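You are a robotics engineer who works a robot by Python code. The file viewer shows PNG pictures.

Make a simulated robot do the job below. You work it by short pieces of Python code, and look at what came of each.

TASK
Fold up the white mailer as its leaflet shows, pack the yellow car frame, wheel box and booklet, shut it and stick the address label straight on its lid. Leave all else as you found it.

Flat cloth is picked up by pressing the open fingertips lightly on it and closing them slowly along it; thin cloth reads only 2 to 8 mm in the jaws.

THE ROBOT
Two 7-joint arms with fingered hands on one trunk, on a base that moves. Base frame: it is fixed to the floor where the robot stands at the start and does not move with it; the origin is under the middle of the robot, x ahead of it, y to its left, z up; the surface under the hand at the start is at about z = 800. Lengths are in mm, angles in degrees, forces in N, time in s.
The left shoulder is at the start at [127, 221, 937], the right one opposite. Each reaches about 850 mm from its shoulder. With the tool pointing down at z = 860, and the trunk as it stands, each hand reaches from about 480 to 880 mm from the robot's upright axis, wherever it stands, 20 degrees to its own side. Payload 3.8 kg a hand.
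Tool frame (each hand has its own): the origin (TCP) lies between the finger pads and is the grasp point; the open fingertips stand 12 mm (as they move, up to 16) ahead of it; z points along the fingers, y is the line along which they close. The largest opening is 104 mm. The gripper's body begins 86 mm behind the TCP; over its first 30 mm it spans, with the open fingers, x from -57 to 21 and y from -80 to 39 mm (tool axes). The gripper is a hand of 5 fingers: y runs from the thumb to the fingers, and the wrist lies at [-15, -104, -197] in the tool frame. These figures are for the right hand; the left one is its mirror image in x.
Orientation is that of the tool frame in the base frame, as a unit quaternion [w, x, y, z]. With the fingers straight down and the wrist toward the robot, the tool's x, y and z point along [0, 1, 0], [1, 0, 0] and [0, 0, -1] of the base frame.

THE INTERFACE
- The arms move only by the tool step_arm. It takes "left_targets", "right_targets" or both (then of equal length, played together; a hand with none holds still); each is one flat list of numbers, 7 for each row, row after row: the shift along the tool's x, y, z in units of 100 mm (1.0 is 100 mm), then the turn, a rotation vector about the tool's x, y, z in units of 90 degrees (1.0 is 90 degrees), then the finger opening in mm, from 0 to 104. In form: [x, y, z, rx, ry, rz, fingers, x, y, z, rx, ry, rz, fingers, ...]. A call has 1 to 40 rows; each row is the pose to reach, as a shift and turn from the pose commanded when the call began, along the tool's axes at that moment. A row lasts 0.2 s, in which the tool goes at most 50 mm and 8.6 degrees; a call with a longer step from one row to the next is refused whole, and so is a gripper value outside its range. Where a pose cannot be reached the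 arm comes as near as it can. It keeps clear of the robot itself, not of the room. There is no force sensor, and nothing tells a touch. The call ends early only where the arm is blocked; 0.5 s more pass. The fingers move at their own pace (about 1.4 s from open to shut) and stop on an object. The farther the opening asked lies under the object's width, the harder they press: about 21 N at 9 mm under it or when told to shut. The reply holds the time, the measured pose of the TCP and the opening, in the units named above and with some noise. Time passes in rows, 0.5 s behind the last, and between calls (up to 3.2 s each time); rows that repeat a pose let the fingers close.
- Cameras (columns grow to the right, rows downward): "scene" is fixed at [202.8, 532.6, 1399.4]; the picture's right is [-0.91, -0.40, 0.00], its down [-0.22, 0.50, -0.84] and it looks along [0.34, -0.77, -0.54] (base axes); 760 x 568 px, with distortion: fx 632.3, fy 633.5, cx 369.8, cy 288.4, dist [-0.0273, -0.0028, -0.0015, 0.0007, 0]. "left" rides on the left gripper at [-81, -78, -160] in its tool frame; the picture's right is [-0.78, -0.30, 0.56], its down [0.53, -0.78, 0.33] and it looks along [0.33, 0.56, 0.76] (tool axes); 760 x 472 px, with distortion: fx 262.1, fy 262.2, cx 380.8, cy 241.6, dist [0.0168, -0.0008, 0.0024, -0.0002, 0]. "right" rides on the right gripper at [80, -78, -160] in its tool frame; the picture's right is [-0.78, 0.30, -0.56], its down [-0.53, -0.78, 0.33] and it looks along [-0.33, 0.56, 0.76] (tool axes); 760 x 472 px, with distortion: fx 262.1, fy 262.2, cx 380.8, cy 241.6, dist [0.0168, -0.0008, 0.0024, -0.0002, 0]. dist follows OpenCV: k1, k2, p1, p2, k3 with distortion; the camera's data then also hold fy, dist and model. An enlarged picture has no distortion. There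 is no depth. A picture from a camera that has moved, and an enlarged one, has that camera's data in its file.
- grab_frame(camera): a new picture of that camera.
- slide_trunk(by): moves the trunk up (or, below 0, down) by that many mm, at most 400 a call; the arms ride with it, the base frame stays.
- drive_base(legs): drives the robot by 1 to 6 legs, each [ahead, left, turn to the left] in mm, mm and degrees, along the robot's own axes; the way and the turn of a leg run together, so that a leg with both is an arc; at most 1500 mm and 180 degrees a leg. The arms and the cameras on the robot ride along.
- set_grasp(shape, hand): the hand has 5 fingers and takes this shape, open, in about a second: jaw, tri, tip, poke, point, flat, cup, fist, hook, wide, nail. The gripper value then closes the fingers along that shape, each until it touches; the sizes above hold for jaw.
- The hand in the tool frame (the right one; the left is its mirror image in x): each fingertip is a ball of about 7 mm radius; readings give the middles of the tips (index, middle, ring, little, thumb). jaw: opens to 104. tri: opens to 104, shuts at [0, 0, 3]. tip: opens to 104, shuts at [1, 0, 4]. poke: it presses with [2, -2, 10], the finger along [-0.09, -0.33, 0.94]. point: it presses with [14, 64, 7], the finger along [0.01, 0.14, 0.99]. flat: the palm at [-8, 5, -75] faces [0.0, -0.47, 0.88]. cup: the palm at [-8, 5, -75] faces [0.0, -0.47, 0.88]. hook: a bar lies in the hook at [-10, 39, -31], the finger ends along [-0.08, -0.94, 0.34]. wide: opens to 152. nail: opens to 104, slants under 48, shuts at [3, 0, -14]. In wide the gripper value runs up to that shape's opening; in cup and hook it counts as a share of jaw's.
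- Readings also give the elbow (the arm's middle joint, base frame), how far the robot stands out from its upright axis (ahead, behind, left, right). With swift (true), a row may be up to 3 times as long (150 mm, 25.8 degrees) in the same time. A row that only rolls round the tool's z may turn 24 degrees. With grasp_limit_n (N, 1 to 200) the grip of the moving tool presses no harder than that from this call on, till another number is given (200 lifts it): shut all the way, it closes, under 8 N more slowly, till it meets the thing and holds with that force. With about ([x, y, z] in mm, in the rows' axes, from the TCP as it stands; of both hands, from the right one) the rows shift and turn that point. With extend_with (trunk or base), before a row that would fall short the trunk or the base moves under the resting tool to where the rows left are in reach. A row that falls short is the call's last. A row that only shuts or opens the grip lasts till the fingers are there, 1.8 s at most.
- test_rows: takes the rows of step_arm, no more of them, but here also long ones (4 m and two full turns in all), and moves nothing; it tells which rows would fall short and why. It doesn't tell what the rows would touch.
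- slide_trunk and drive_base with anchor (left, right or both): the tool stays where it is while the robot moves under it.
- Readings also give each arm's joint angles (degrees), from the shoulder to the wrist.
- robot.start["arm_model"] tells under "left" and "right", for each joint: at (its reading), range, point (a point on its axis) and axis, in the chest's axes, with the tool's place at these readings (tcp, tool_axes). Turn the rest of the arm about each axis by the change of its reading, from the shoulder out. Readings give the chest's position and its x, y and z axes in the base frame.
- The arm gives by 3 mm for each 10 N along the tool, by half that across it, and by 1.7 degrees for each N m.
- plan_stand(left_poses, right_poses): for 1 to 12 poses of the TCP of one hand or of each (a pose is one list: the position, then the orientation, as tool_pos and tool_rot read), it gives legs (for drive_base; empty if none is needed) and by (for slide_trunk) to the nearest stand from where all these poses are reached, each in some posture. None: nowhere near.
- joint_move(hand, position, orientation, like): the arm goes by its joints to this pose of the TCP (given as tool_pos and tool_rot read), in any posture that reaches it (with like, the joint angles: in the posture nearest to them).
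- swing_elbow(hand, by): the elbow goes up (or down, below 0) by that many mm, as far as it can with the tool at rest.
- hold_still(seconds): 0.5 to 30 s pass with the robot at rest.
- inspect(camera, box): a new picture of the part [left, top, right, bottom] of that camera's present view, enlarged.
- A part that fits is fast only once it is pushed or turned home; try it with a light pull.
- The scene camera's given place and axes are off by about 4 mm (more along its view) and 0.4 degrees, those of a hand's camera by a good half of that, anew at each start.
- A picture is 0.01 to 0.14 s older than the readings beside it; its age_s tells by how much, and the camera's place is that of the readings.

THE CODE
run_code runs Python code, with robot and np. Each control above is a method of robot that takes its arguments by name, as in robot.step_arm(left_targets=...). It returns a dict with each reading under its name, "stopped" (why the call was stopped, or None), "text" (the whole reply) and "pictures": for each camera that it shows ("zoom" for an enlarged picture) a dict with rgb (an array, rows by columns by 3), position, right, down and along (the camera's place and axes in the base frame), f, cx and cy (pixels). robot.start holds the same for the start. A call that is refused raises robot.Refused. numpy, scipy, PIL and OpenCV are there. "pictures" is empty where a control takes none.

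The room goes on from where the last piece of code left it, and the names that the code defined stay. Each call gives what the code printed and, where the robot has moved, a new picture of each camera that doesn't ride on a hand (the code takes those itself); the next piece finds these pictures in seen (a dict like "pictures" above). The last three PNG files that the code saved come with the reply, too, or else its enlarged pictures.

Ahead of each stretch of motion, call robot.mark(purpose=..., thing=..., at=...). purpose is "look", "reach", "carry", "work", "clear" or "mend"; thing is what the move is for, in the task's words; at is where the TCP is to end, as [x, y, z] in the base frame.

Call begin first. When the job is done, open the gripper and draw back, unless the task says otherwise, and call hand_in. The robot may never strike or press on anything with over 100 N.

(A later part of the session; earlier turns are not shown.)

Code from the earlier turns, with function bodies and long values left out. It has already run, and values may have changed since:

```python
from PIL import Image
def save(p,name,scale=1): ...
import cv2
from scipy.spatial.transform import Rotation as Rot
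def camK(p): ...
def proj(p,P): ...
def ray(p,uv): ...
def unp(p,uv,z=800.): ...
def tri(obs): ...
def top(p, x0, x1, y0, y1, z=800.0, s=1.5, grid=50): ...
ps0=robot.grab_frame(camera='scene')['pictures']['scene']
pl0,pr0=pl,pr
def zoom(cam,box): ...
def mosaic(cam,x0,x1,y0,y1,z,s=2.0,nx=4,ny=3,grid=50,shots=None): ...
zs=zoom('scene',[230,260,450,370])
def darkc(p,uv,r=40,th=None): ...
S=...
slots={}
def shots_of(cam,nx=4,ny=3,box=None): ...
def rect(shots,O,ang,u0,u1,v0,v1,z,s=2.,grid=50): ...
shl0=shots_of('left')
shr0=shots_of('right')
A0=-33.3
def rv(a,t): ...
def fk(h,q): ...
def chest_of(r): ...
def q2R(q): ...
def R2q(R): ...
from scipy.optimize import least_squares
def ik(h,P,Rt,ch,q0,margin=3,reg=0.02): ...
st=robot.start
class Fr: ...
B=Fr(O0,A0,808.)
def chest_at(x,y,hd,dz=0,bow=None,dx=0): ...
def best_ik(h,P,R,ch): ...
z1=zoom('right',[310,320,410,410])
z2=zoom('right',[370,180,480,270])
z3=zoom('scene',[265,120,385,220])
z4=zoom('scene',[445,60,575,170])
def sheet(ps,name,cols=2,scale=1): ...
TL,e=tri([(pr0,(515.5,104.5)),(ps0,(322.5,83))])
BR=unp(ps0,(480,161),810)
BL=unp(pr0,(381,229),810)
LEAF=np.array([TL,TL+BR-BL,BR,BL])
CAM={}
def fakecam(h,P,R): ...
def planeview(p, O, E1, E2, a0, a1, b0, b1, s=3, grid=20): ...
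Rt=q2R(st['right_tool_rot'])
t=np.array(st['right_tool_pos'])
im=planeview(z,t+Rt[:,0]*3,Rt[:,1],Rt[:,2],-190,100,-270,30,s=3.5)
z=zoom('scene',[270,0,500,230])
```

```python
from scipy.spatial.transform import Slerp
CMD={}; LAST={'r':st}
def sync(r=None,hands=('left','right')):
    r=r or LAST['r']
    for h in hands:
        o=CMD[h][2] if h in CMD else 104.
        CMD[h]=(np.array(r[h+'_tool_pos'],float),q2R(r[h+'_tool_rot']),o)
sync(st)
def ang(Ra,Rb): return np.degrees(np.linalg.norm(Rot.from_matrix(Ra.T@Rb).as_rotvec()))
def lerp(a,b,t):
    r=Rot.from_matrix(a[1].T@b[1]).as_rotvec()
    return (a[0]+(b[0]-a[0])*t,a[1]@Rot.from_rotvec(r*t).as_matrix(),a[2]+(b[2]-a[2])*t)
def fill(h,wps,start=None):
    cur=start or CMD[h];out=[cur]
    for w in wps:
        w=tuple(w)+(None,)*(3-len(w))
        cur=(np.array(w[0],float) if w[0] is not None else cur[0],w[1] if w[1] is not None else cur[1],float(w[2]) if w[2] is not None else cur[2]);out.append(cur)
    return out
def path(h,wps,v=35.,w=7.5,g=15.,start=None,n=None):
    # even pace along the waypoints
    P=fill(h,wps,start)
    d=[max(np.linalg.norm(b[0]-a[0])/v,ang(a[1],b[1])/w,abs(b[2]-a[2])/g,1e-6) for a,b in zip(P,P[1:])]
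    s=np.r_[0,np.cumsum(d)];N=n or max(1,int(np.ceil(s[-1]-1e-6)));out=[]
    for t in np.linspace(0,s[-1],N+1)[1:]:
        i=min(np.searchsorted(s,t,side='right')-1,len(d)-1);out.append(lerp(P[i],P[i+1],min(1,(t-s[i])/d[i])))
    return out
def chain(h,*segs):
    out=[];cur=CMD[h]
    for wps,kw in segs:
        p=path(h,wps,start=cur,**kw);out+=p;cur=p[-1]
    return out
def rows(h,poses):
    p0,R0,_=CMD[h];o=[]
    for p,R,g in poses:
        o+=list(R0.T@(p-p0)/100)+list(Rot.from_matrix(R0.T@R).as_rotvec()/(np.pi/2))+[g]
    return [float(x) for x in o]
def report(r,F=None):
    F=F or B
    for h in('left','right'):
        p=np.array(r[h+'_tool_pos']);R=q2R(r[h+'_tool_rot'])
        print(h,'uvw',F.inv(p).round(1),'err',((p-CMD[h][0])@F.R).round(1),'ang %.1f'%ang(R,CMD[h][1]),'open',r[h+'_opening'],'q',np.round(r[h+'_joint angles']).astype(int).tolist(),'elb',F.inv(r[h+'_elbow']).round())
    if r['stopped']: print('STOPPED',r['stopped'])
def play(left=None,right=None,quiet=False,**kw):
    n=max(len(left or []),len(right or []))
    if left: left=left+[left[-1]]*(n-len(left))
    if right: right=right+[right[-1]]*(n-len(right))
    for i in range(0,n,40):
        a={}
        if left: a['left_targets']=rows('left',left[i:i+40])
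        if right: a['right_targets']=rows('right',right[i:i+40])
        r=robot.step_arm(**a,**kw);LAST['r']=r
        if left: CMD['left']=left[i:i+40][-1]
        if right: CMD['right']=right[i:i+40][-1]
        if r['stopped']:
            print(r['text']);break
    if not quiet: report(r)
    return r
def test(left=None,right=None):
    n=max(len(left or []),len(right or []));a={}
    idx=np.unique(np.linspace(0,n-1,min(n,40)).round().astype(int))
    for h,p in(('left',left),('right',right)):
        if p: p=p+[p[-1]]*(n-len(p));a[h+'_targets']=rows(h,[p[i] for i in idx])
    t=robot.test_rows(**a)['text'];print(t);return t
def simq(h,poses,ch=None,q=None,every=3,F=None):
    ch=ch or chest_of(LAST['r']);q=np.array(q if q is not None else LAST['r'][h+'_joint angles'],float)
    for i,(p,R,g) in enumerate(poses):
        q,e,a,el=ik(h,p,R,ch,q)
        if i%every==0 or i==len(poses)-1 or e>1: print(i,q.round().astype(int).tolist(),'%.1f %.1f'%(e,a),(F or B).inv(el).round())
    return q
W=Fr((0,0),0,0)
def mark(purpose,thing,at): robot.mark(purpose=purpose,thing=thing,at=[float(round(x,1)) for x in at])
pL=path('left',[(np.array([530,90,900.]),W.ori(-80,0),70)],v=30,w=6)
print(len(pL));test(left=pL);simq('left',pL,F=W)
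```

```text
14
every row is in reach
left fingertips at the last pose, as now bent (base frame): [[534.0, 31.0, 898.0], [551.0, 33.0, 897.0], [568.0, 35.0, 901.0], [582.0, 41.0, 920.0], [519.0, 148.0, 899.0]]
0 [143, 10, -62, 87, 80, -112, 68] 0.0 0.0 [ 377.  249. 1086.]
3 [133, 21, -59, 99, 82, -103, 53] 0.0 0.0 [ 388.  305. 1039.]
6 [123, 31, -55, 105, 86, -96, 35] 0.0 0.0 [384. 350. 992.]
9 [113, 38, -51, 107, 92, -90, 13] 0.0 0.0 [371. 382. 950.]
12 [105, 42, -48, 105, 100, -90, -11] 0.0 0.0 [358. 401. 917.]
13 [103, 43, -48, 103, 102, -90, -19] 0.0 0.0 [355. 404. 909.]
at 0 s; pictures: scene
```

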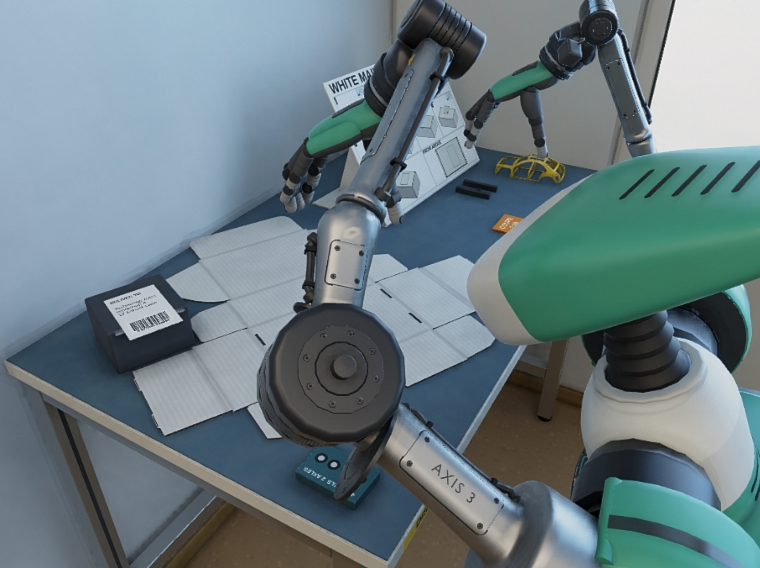

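```python
mark('reach','white mailer',[530,90,900])
r=play(left=pL); print(r['text'])
zs1=zoom('scene',[315,50,490,215])
ex=(LEAF[1]-LEAF[0]);Lw=np.linalg.norm(ex);ex/=Lw;ey=LEAF[3]-LEAF[0];ey-=ex*(ex@ey);Lh=np.linalg.norm(ey);ey/=Lh
Image.fromarray(planeview(zs1,LEAF[0],ex,ey,-10,Lw+10,-10,Lh+10,s=3.2,grid=0)).save('z1.png')
pl1=robot.grab_frame(camera='left')['pictures']['left'];save(pl1,'l.png',1.5)
```

```text
left uvw [-178.9  206.2   92.1] err [-0.5  1.1  0.1] ang 0.4 open 68.5 q [107, 46, -54, 103, 106, -86, -20] elb [-511.  375.  122.]
right uvw [   4.5 -316.4  227.3] err [ 0.2  0.1 -0.1] ang 0.0 open 103.7 q [33, 86, 54, 108, 94, -115, 16] elb [-169. -512.  132.]
time: 3.3
left_tool_pos: [530.2, 91.2, 900.1]
left_tool_rot: [0.003, 0.996, 0.087, -0.001]
left_opening: 68.5
left_shape: jaw
left_fingertips: [[-5.7, 40.7, 4.2], [10.6, 42.2, 4.0], [27.2, 42.1, 0.2], [42.6, 43.9, -13.6], [1.1, -41.1, 2.2]]
left_joint angles: [107.1, 45.9, -54.1, 103.3, 106.3, -86.2, -20.0]
left_elbow: [345.3, 414.9, 929.9]
right_tool_pos: [396.6, -446.2, 1035.3]
right_tool_rot: [-0.001, 0.707, 0.707, 0.0]
right_opening: 103.7
right_shape: jaw
right_fingertips: [[5.9, 57.8, 3.1], [-10.9, 58.8, 3.6], [-28.1, 58.9, 0.1], [-43.1, 56.5, -19.7], [-0.3, -59.2, 1.6]]
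right_joint angles: [32.9, 85.8, 53.8, 107.9, 94.4, -115.1, 16.1]
right_elbow: [143.8, -514.3, 939.6]
left joints allow a turn about the tool's z of: [130.0, -210.0]
trunk travel left (down, up): [-50.0, 406.0]
robot x, y, heading: [2.3, -0.1, -0.1]
stands out: [596.0, 318.0, 493.0, 574.0]
chest position: [90.2, 0.2, 954.4]
chest axes: [[0.9107, 0.0001, -0.4131], [0.0, 1.0, 0.0001], [0.4131, -0.0001, 0.9107]]
at 3 s; pictures: scene, z1.png, l.png
```

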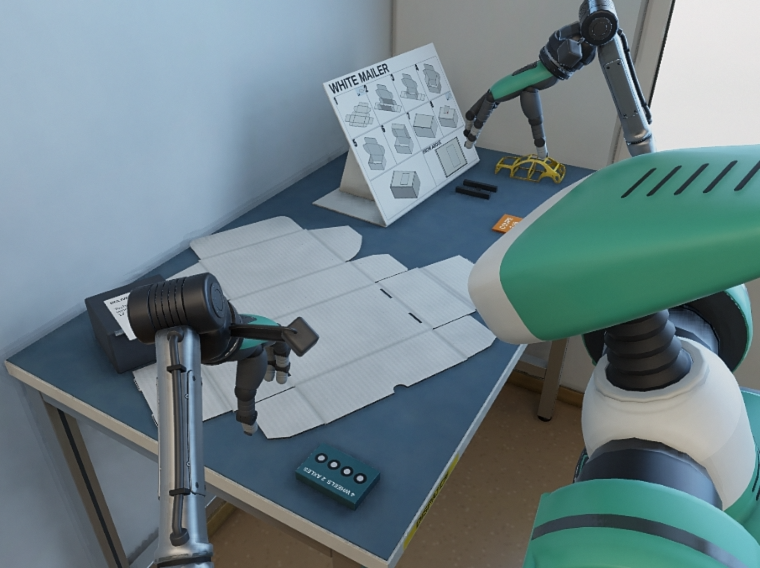

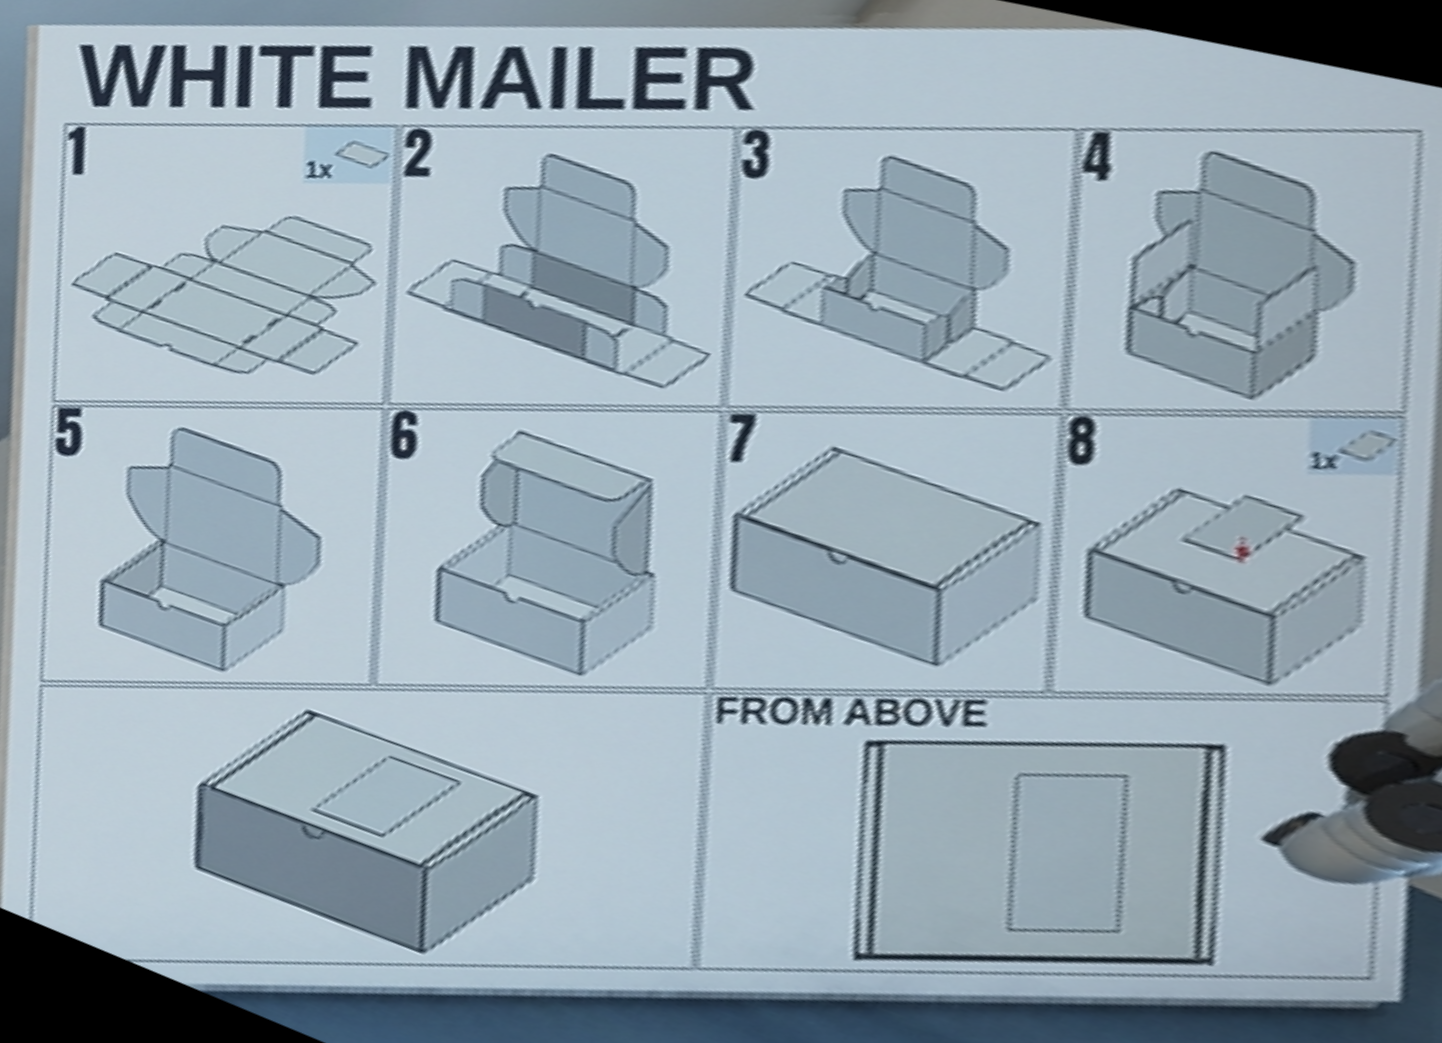

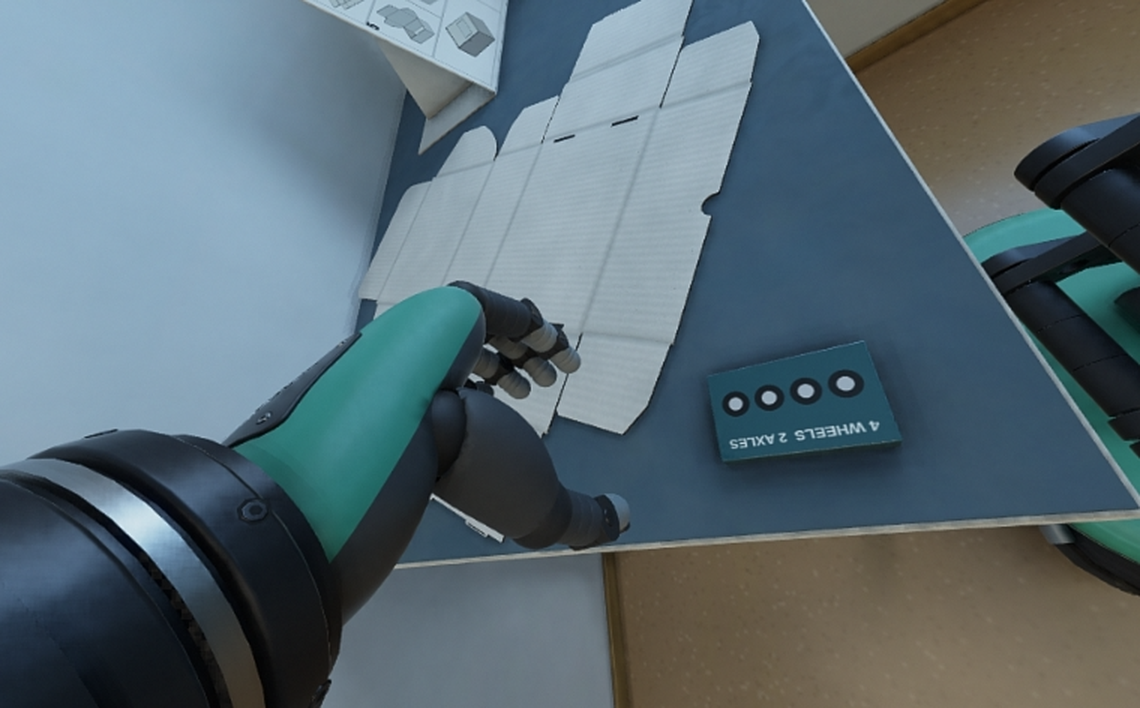

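```python
shs1=shots_of('scene'); ps1=robot.grab_frame(camera='scene')['pictures']['scene']
zl1=zoom('left',[330,0,520,150]); zk=zoom('left',[600,40,760,420])
sheet([zl1,zk],'z1.png')
for y in (-100,0,100):
    for uv in((677,115),(655,177),(645,160),(697,355)):
        c,v=ray(pl1,uv);v=v[0];t=(y-c[1])/v[1];print(y,uv,(c+t*v).round(),end=' | ')
    print()
for k in('RB','RF'):
    uv=darkc(zl1,proj(zl1,slots[k]),r=60);o=[(p,darkc(p,np.array(u)/1.5,r=45)) for p,u in S[k]]
    print(k,uv,tri([(zl1,uv),o[0]]),tri([(zl1,uv),o[1]]),tri([(zl1,uv)]+o))
zl2=zoom('scene',[440,130,520,215]);save(zl2,'z2.png')
```

```text
-100 (677, 115) [ 206. -100.  640.] | -100 (655, 177) [ 199. -100.  481.] | -100 (645, 160) [ 225. -100.  556.] | -100 (697, 355) [ 2647.  -100. 10316.] | 
0 (677, 115) [297.   0. 806.] | 0 (655, 177) [293.   0. 709.] | 0 (645, 160) [308.   0. 755.] | 0 (697, 355) [1776.    0. 6671.] | 
100 (677, 115) [387. 100. 971.] | 100 (655, 177) [386. 100. 938.] | 100 (645, 160) [391. 100. 954.] | 100 (697, 355) [ 906.  100. 3025.] | 
RB [225.27862595 288.90839695] (array([ 539.17497631, -304.58923948,  801.87325609]), [1.5633490146593283, 1.563349014659591]) (array([ 536.43834485, -296.14127011,  806.71855203]), [0.7720936897614057, 0.7720936897612511]) (array([ 537.97023638, -298.5986891 ,  808.43166102]), [3.619744686274945, 3.4733434222521042, 2.66007191093861, 3.3543386103579413])
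RF [353.34805195 252.35584416] (array([ 468.87516347, -258.24807426,  802.03525596]), [1.5485990661682545, 1.548599066168298]) (array([ 466.82240902, -249.96402317,  807.07758709]), [0.11229913605739875, 0.11229913605748103]) (array([ 468.33973718, -252.79118342,  808.48658679]), [3.1266647510513663, 3.9049632885696526, 3.0922069776840053, 2.6646103661718366])
at 3 s; pictures: z1.png, z2.png
```

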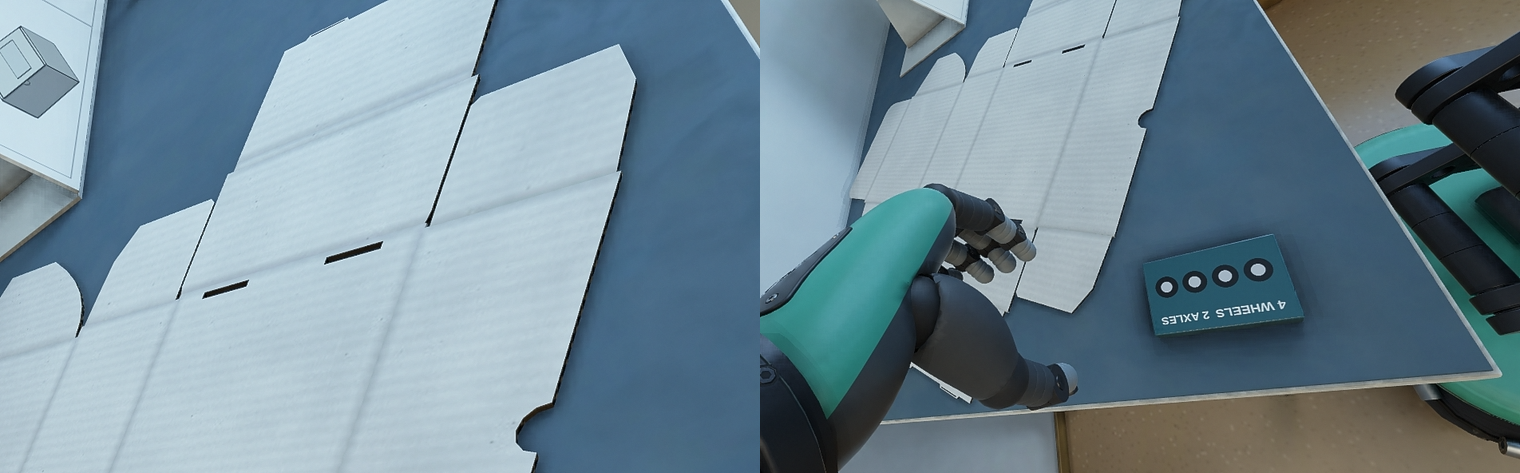

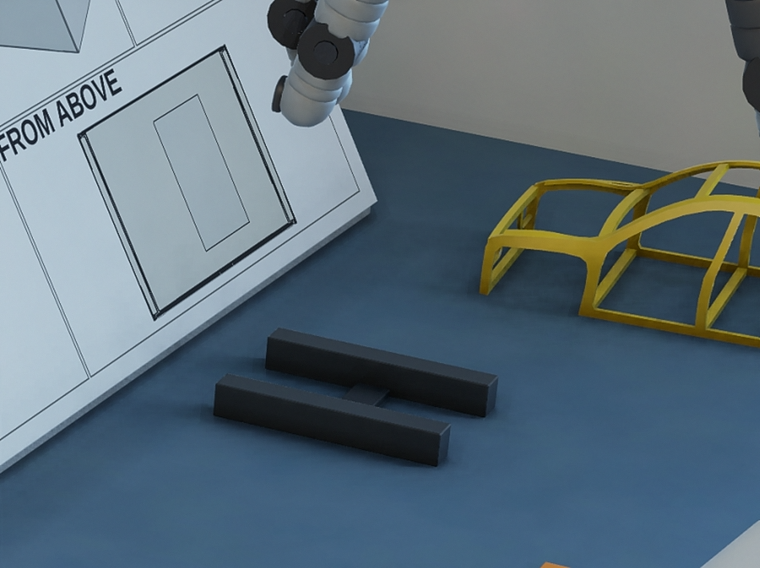

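```python
shl1=shots_of('left')
def blankpts():
    P=[]
    for s in(1,-1):
        P+=[(41,115*s,'s'),(-41,115*s,'s'),(-73,300*s,'c'),(73,300*s,'c'),(284,189*s,'c'),(-165,119*s,'n')]
    return [p for p in P if p[2]!='n']
def find_feat(shots,F,pt,z):
    # returns (picture, uv)
    P=F.p(pt[0],pt[1],0);P[2]=z;best=None
    for p in shots:
        uv=proj(p,P);h,w=p['rgb'].shape[:2];m=min(uv[0],uv[1],w-uv[0],h-uv[1])
        if m>15 and(best is None or m>best[0]):best=(m,p)
    if best is None: return None
    p=best[1];s=4;im=rect([p],P[:2],F.ang,-24,24,-24,24,z,s=s,grid=0);return p,P,im
tiles=[];FE={}
views={'l0':shl0,'r0':shr0,'l1':shl1,'s1':shs1}
for k,sh in views.items():
    for i,pt in enumerate(blankpts()):
        f=find_feat(sh,B,pt,808);FE[k,i]=f
        tiles.append(f[2] if f else np.zeros((192,192,3),np.uint8))
sheet(tiles,'z1.png',cols=10)
```

```text
at 3 s; pictures: z1.png
```

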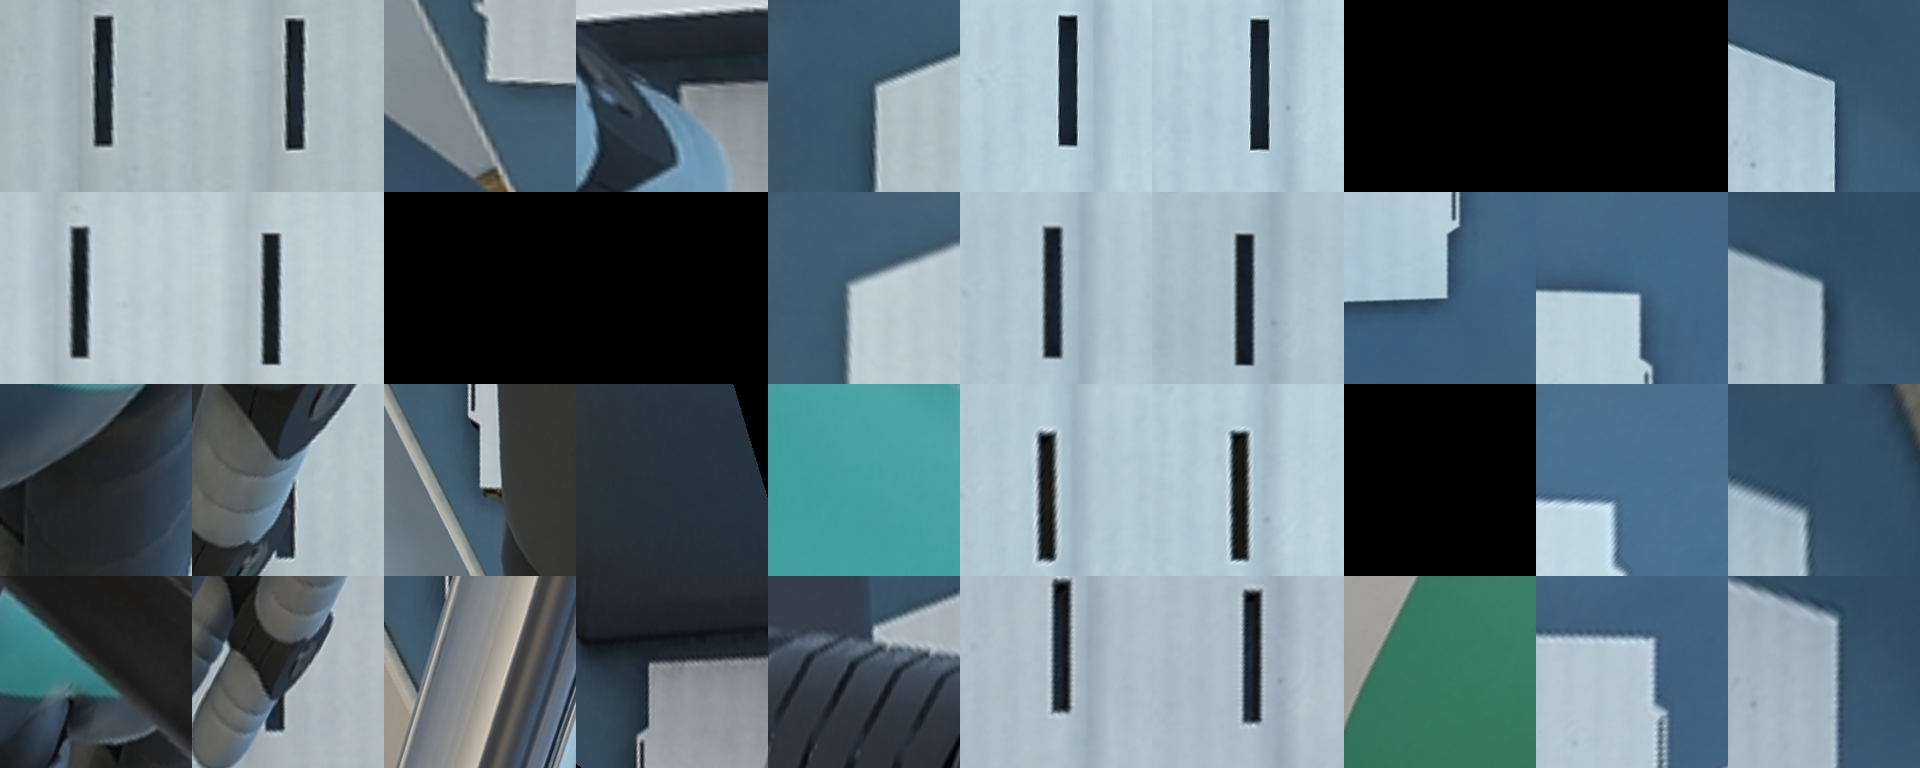

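```python
lab={'l0':{0:(103,81),1:(103,84),2:(103,80),3:(104,86),4:(108,86),5:(108,81),6:(107.5,84.5),9:(106,82)},
'r0':{0:(80,100.5),1:(79,106.5),4:(80,93),5:(92.5,100),6:(92.5,107.5),7:(103,105),8:(104,102),9:(95,92)},
'l1':{2:(97,105),5:(86.5,112),6:(87.5,112),8:(78,120),9:(78,128)},
's1':{3:(73,86),5:(101.5,70),6:(100,80),8:(119,63),9:(110,44)}}
OBS=[]  # (cam, pic, uv, point id)
for k,d in lab.items():
    for i,(c,r_) in d.items():
        p,P,_=FE[k,i];Q=P+B.R@np.array([24-r_/4,24-c/4,0]);OBS.append(({'l':'left','r':'right','s':'scene'}[k[0]],p,proj(p,Q),i))
OBS.append(('scene',zs,darkc(zs,np.array((157,553))/1.5,r=45),0))
CAL={c:np.zeros(6) for c in('left','right','scene')}
def fix(p,cam,cal=None):
    d=(cal if cal is not None else CAL[cam]);M=np.array([p['right'],p['down'],p['along']],float)
    q=dict(p);q['position']=np.array(p['position'])+d[:3]@M
    M2=Rot.from_rotvec(np.radians(d[3:])).as_matrix()@M;q['right'],q['down'],q['along']=M2;return q
def ba(OBS,extra=None):
    ids=sorted({o[3] for o in OBS});bp=blankpts()
    x0=np.r_[np.zeros(18),808,np.concatenate([B.p(bp[i][0],bp[i][1],0)[:2] for i in ids])]
    def f(x):
        cal={'left':x[0:6],'right':x[6:12],'scene':x[12:18]};res=[]
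        for cam,p,uv,i in OBS:
            j=ids.index(i);P=np.r_[x[19+2*j:21+2*j],x[18]];q=fix(p,cam,cal[cam])
            res+=list((proj(q,P)-uv)/p['f']*np.linalg.norm(P-q['position'])/0.5)
        res+=list(x[0:3]/1.5)+list(x[3:6]/.15)+list(x[6:9]/1.5)+list(x[9:12]/.15)+list(x[12:15]/np.array([2.5,2.5,5]))+list(x[15:18]/.25)
        return np.array(res)
    s=least_squares(f,x0);cov=np.linalg.inv(s.jac.T@s.jac)
    return s,ids,np.sqrt(np.diag(cov))
s,ids,sd=ba(OBS);print(s.cost,s.x[:18].reshape(3,6).round(2),'z',s.x[18],sd[18])
for j,i in enumerate(ids): print(blankpts()[i],B.inv(np.r_[s.x[19+2*j:21+2*j],808]).round(1))
```

```text
12.227980065300187 [[-2.33  2.32 -1.08 -0.13  0.08  0.01]
 [ 1.89  0.71  3.61  0.07 -0.15  0.01]
 [ 0.47 -2.42  2.8   0.31 -0.08 -0.2 ]] z 805.4151775751333 1.4039716694355981
(41, 115, 's') [ 44.6 116.8   0. ]
(-41, 115, 's') [-39. 117.   0.]
(-73, 300, 'c') [-70.1 303.9   0. ]
(73, 300, 'c') [ 76.2 303.9   0. ]
(284, 189, 'c') [289.8 190.7   0. ]
(41, -115, 's') [  44.5 -116.6    0. ]
(-41, -115, 's') [ -39.4 -116.4    0. ]
(-73, -300, 'c') [ -71.2 -304.     0. ]
(73, -300, 'c') [  76.  -304.3    0. ]
(284, -189, 'c') [ 290.  -191.2    0. ]
at 3 s; pictures: none, as the robot has not moved
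```

```python
CAL={'left':s.x[0:6],'right':s.x[6:12],'scene':s.x[12:18]}
Bold=B;B=Fr(B.p(2.6,0,0)[:2],A0,802.)
_zoom=zoom
def zoomc(cam,box): return fix(_zoom(cam,box),cam)
def grab(cam): return fix(robot.grab_frame(camera=cam)['pictures'][cam],cam)
def shotsc(cam,nx=4,ny=3,box=None): return [fix(p,cam) for p in shots_of(cam,nx,ny,box)]
im=rect([fix(p,'left') for p in shl0]+[fix(p,'right') for p in shr0],B.O,B.ang,-200,420,-330,130,805.4,s=2.4);Image.fromarray(im).save('z1.png')
mark('reach','white mailer',[530,90,900])
r=robot.slide_trunk(by=150,anchor='both');LAST['r']=r;print(r['text'])
pl2=grab('left');save(pl2,'l.png',1.5)
```

```text
time: 6.2
left_tool_pos: [530.2, 90.3, 899.3]
left_tool_rot: [0.0, 0.996, 0.089, 0.001]
left_opening: 70.8
left_shape: jaw
left_fingertips: [[-5.7, 42.1, 3.7], [10.6, 42.2, 4.0], [27.2, 42.1, 0.2], [42.0, 45.3, -12.9], [0.0, -42.9, 2.7]]
left_joint angles: [81.4, 44.9, -69.4, 93.6, 98.9, -67.5, -37.2]
left_elbow: [277.2, 406.7, 1056.4]
right_tool_pos: [395.7, -445.7, 1032.9]
right_tool_rot: [-0.002, 0.707, 0.707, 0.0]
right_opening: 103.7
right_shape: jaw
right_fingertips: [[5.9, 57.8, 3.1], [-10.9, 58.8, 3.6], [-28.1, 58.9, 0.1], [-43.1, 56.5, -19.7], [-0.3, -59.2, 1.6]]
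right_joint angles: [11.5, 56.6, 43.0, 122.3, 68.2, -106.0, 7.7]
right_elbow: [84.9, -475.7, 976.3]
trunk travel left (down, up): [-200.0, 256.0]
robot x, y, heading: [2.3, -0.1, -0.1]
stands out: [596.0, 318.0, 483.0, 543.0]
chest position: [20.2, -0.1, 1125.4]
chest axes: [[0.985, 0.0, -0.1723], [0.0, 1.0, 0.0], [0.1723, 0.0, 0.985]]
at 6 s; pictures: scene, z1.png, l.png
```

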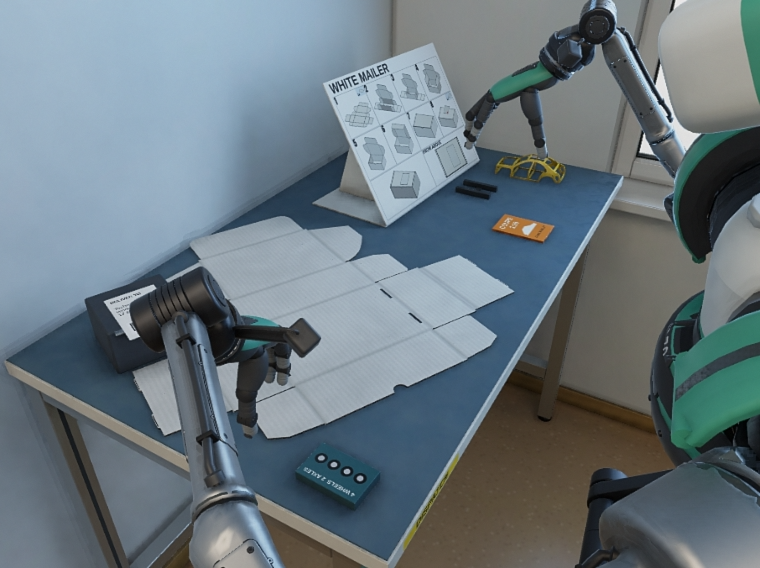

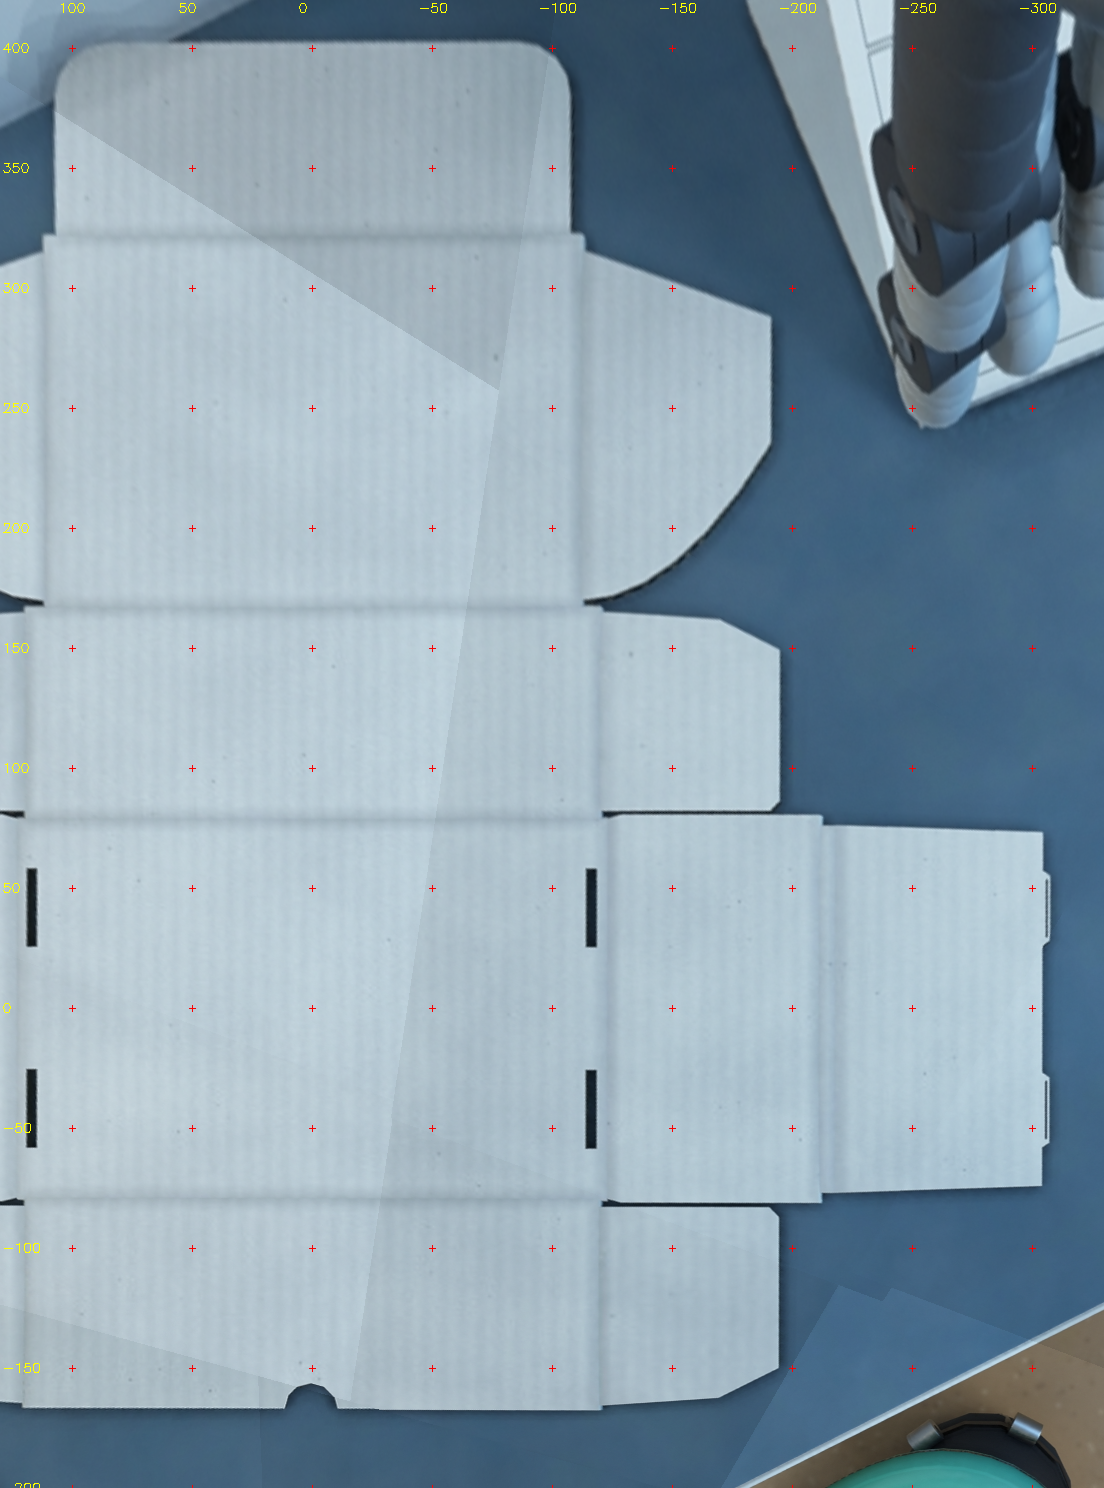

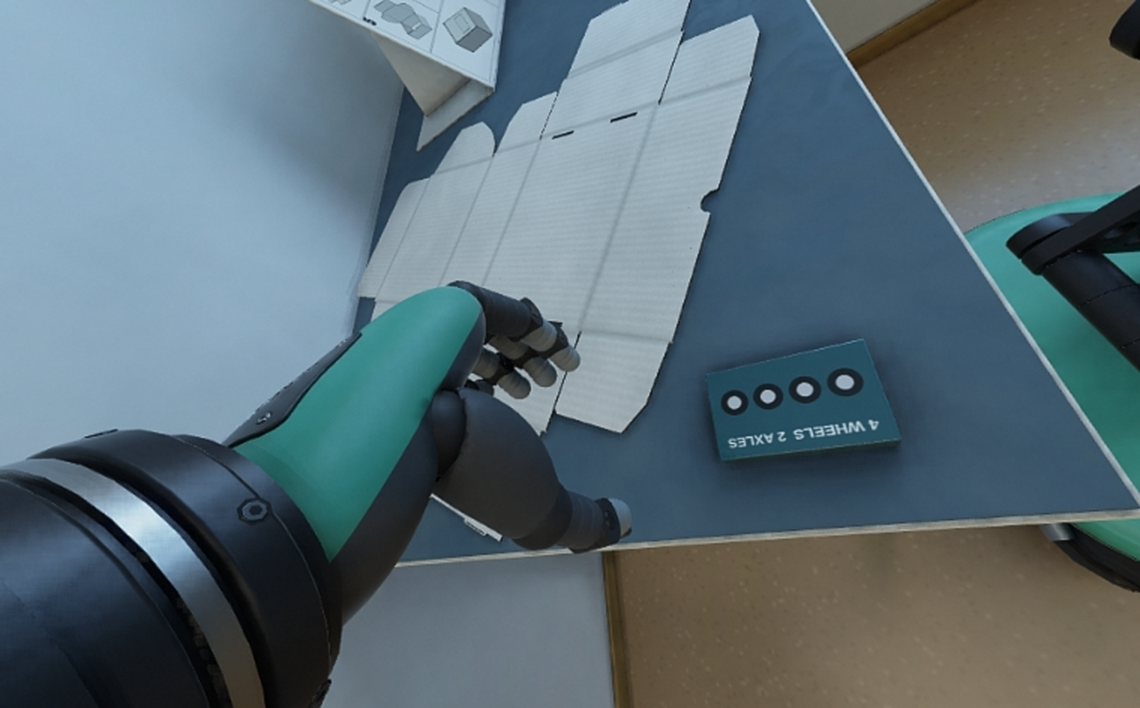

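```python
sync(r)
ps2=grab('scene');pr2=grab('right');shs2=shotsc('scene')
C1=unp(ps2,(388,562),802);C2=unp(ps2,(623,176),802);C3=unp(ps2,(5,361),802);print(C1,C2,C3)
T=Fr(C1,np.degrees(np.arctan2(*(C1-C2)[[1,0]]))-90,0);print(T.ang,T.inv([C2,C3]).round())
zf=zoomc('scene',[500,340,620,440]);zk=zoomc('scene',[540,430,720,568]);zb=zoomc('left',[620,0,760,420]);zg=zoomc('scene',[280,490,420,568])
sheet([zf,zk,zb,zg],'z1.png')
print(tri([(ps2,(596,478)),(pl2,(1112/1.5,38/1.5))]))
for z in(150,250):
    Image.fromarray(np.hstack([top(pl2,-100,500,-400,400,z=z,s=1),top(pr2,-100,500,-400,400,z=z,s=1)])).save('b%d.png'%z)
```

```text
[345.68507601 161.95788126 802.        ] [ 215.88442815 -994.77550665  802.        ] [990.85956667  89.13563612 802.        ]
-6.402553916643271 [[   -0. -1164.   802.]
 [  649.    -0.   802.]]
(array([ 153.40962738, -134.14916483,  698.47559827]), [1.7649743499259196, 1.764974349925982])
at 6 s; pictures: z1.png, b150.png, b250.png
```

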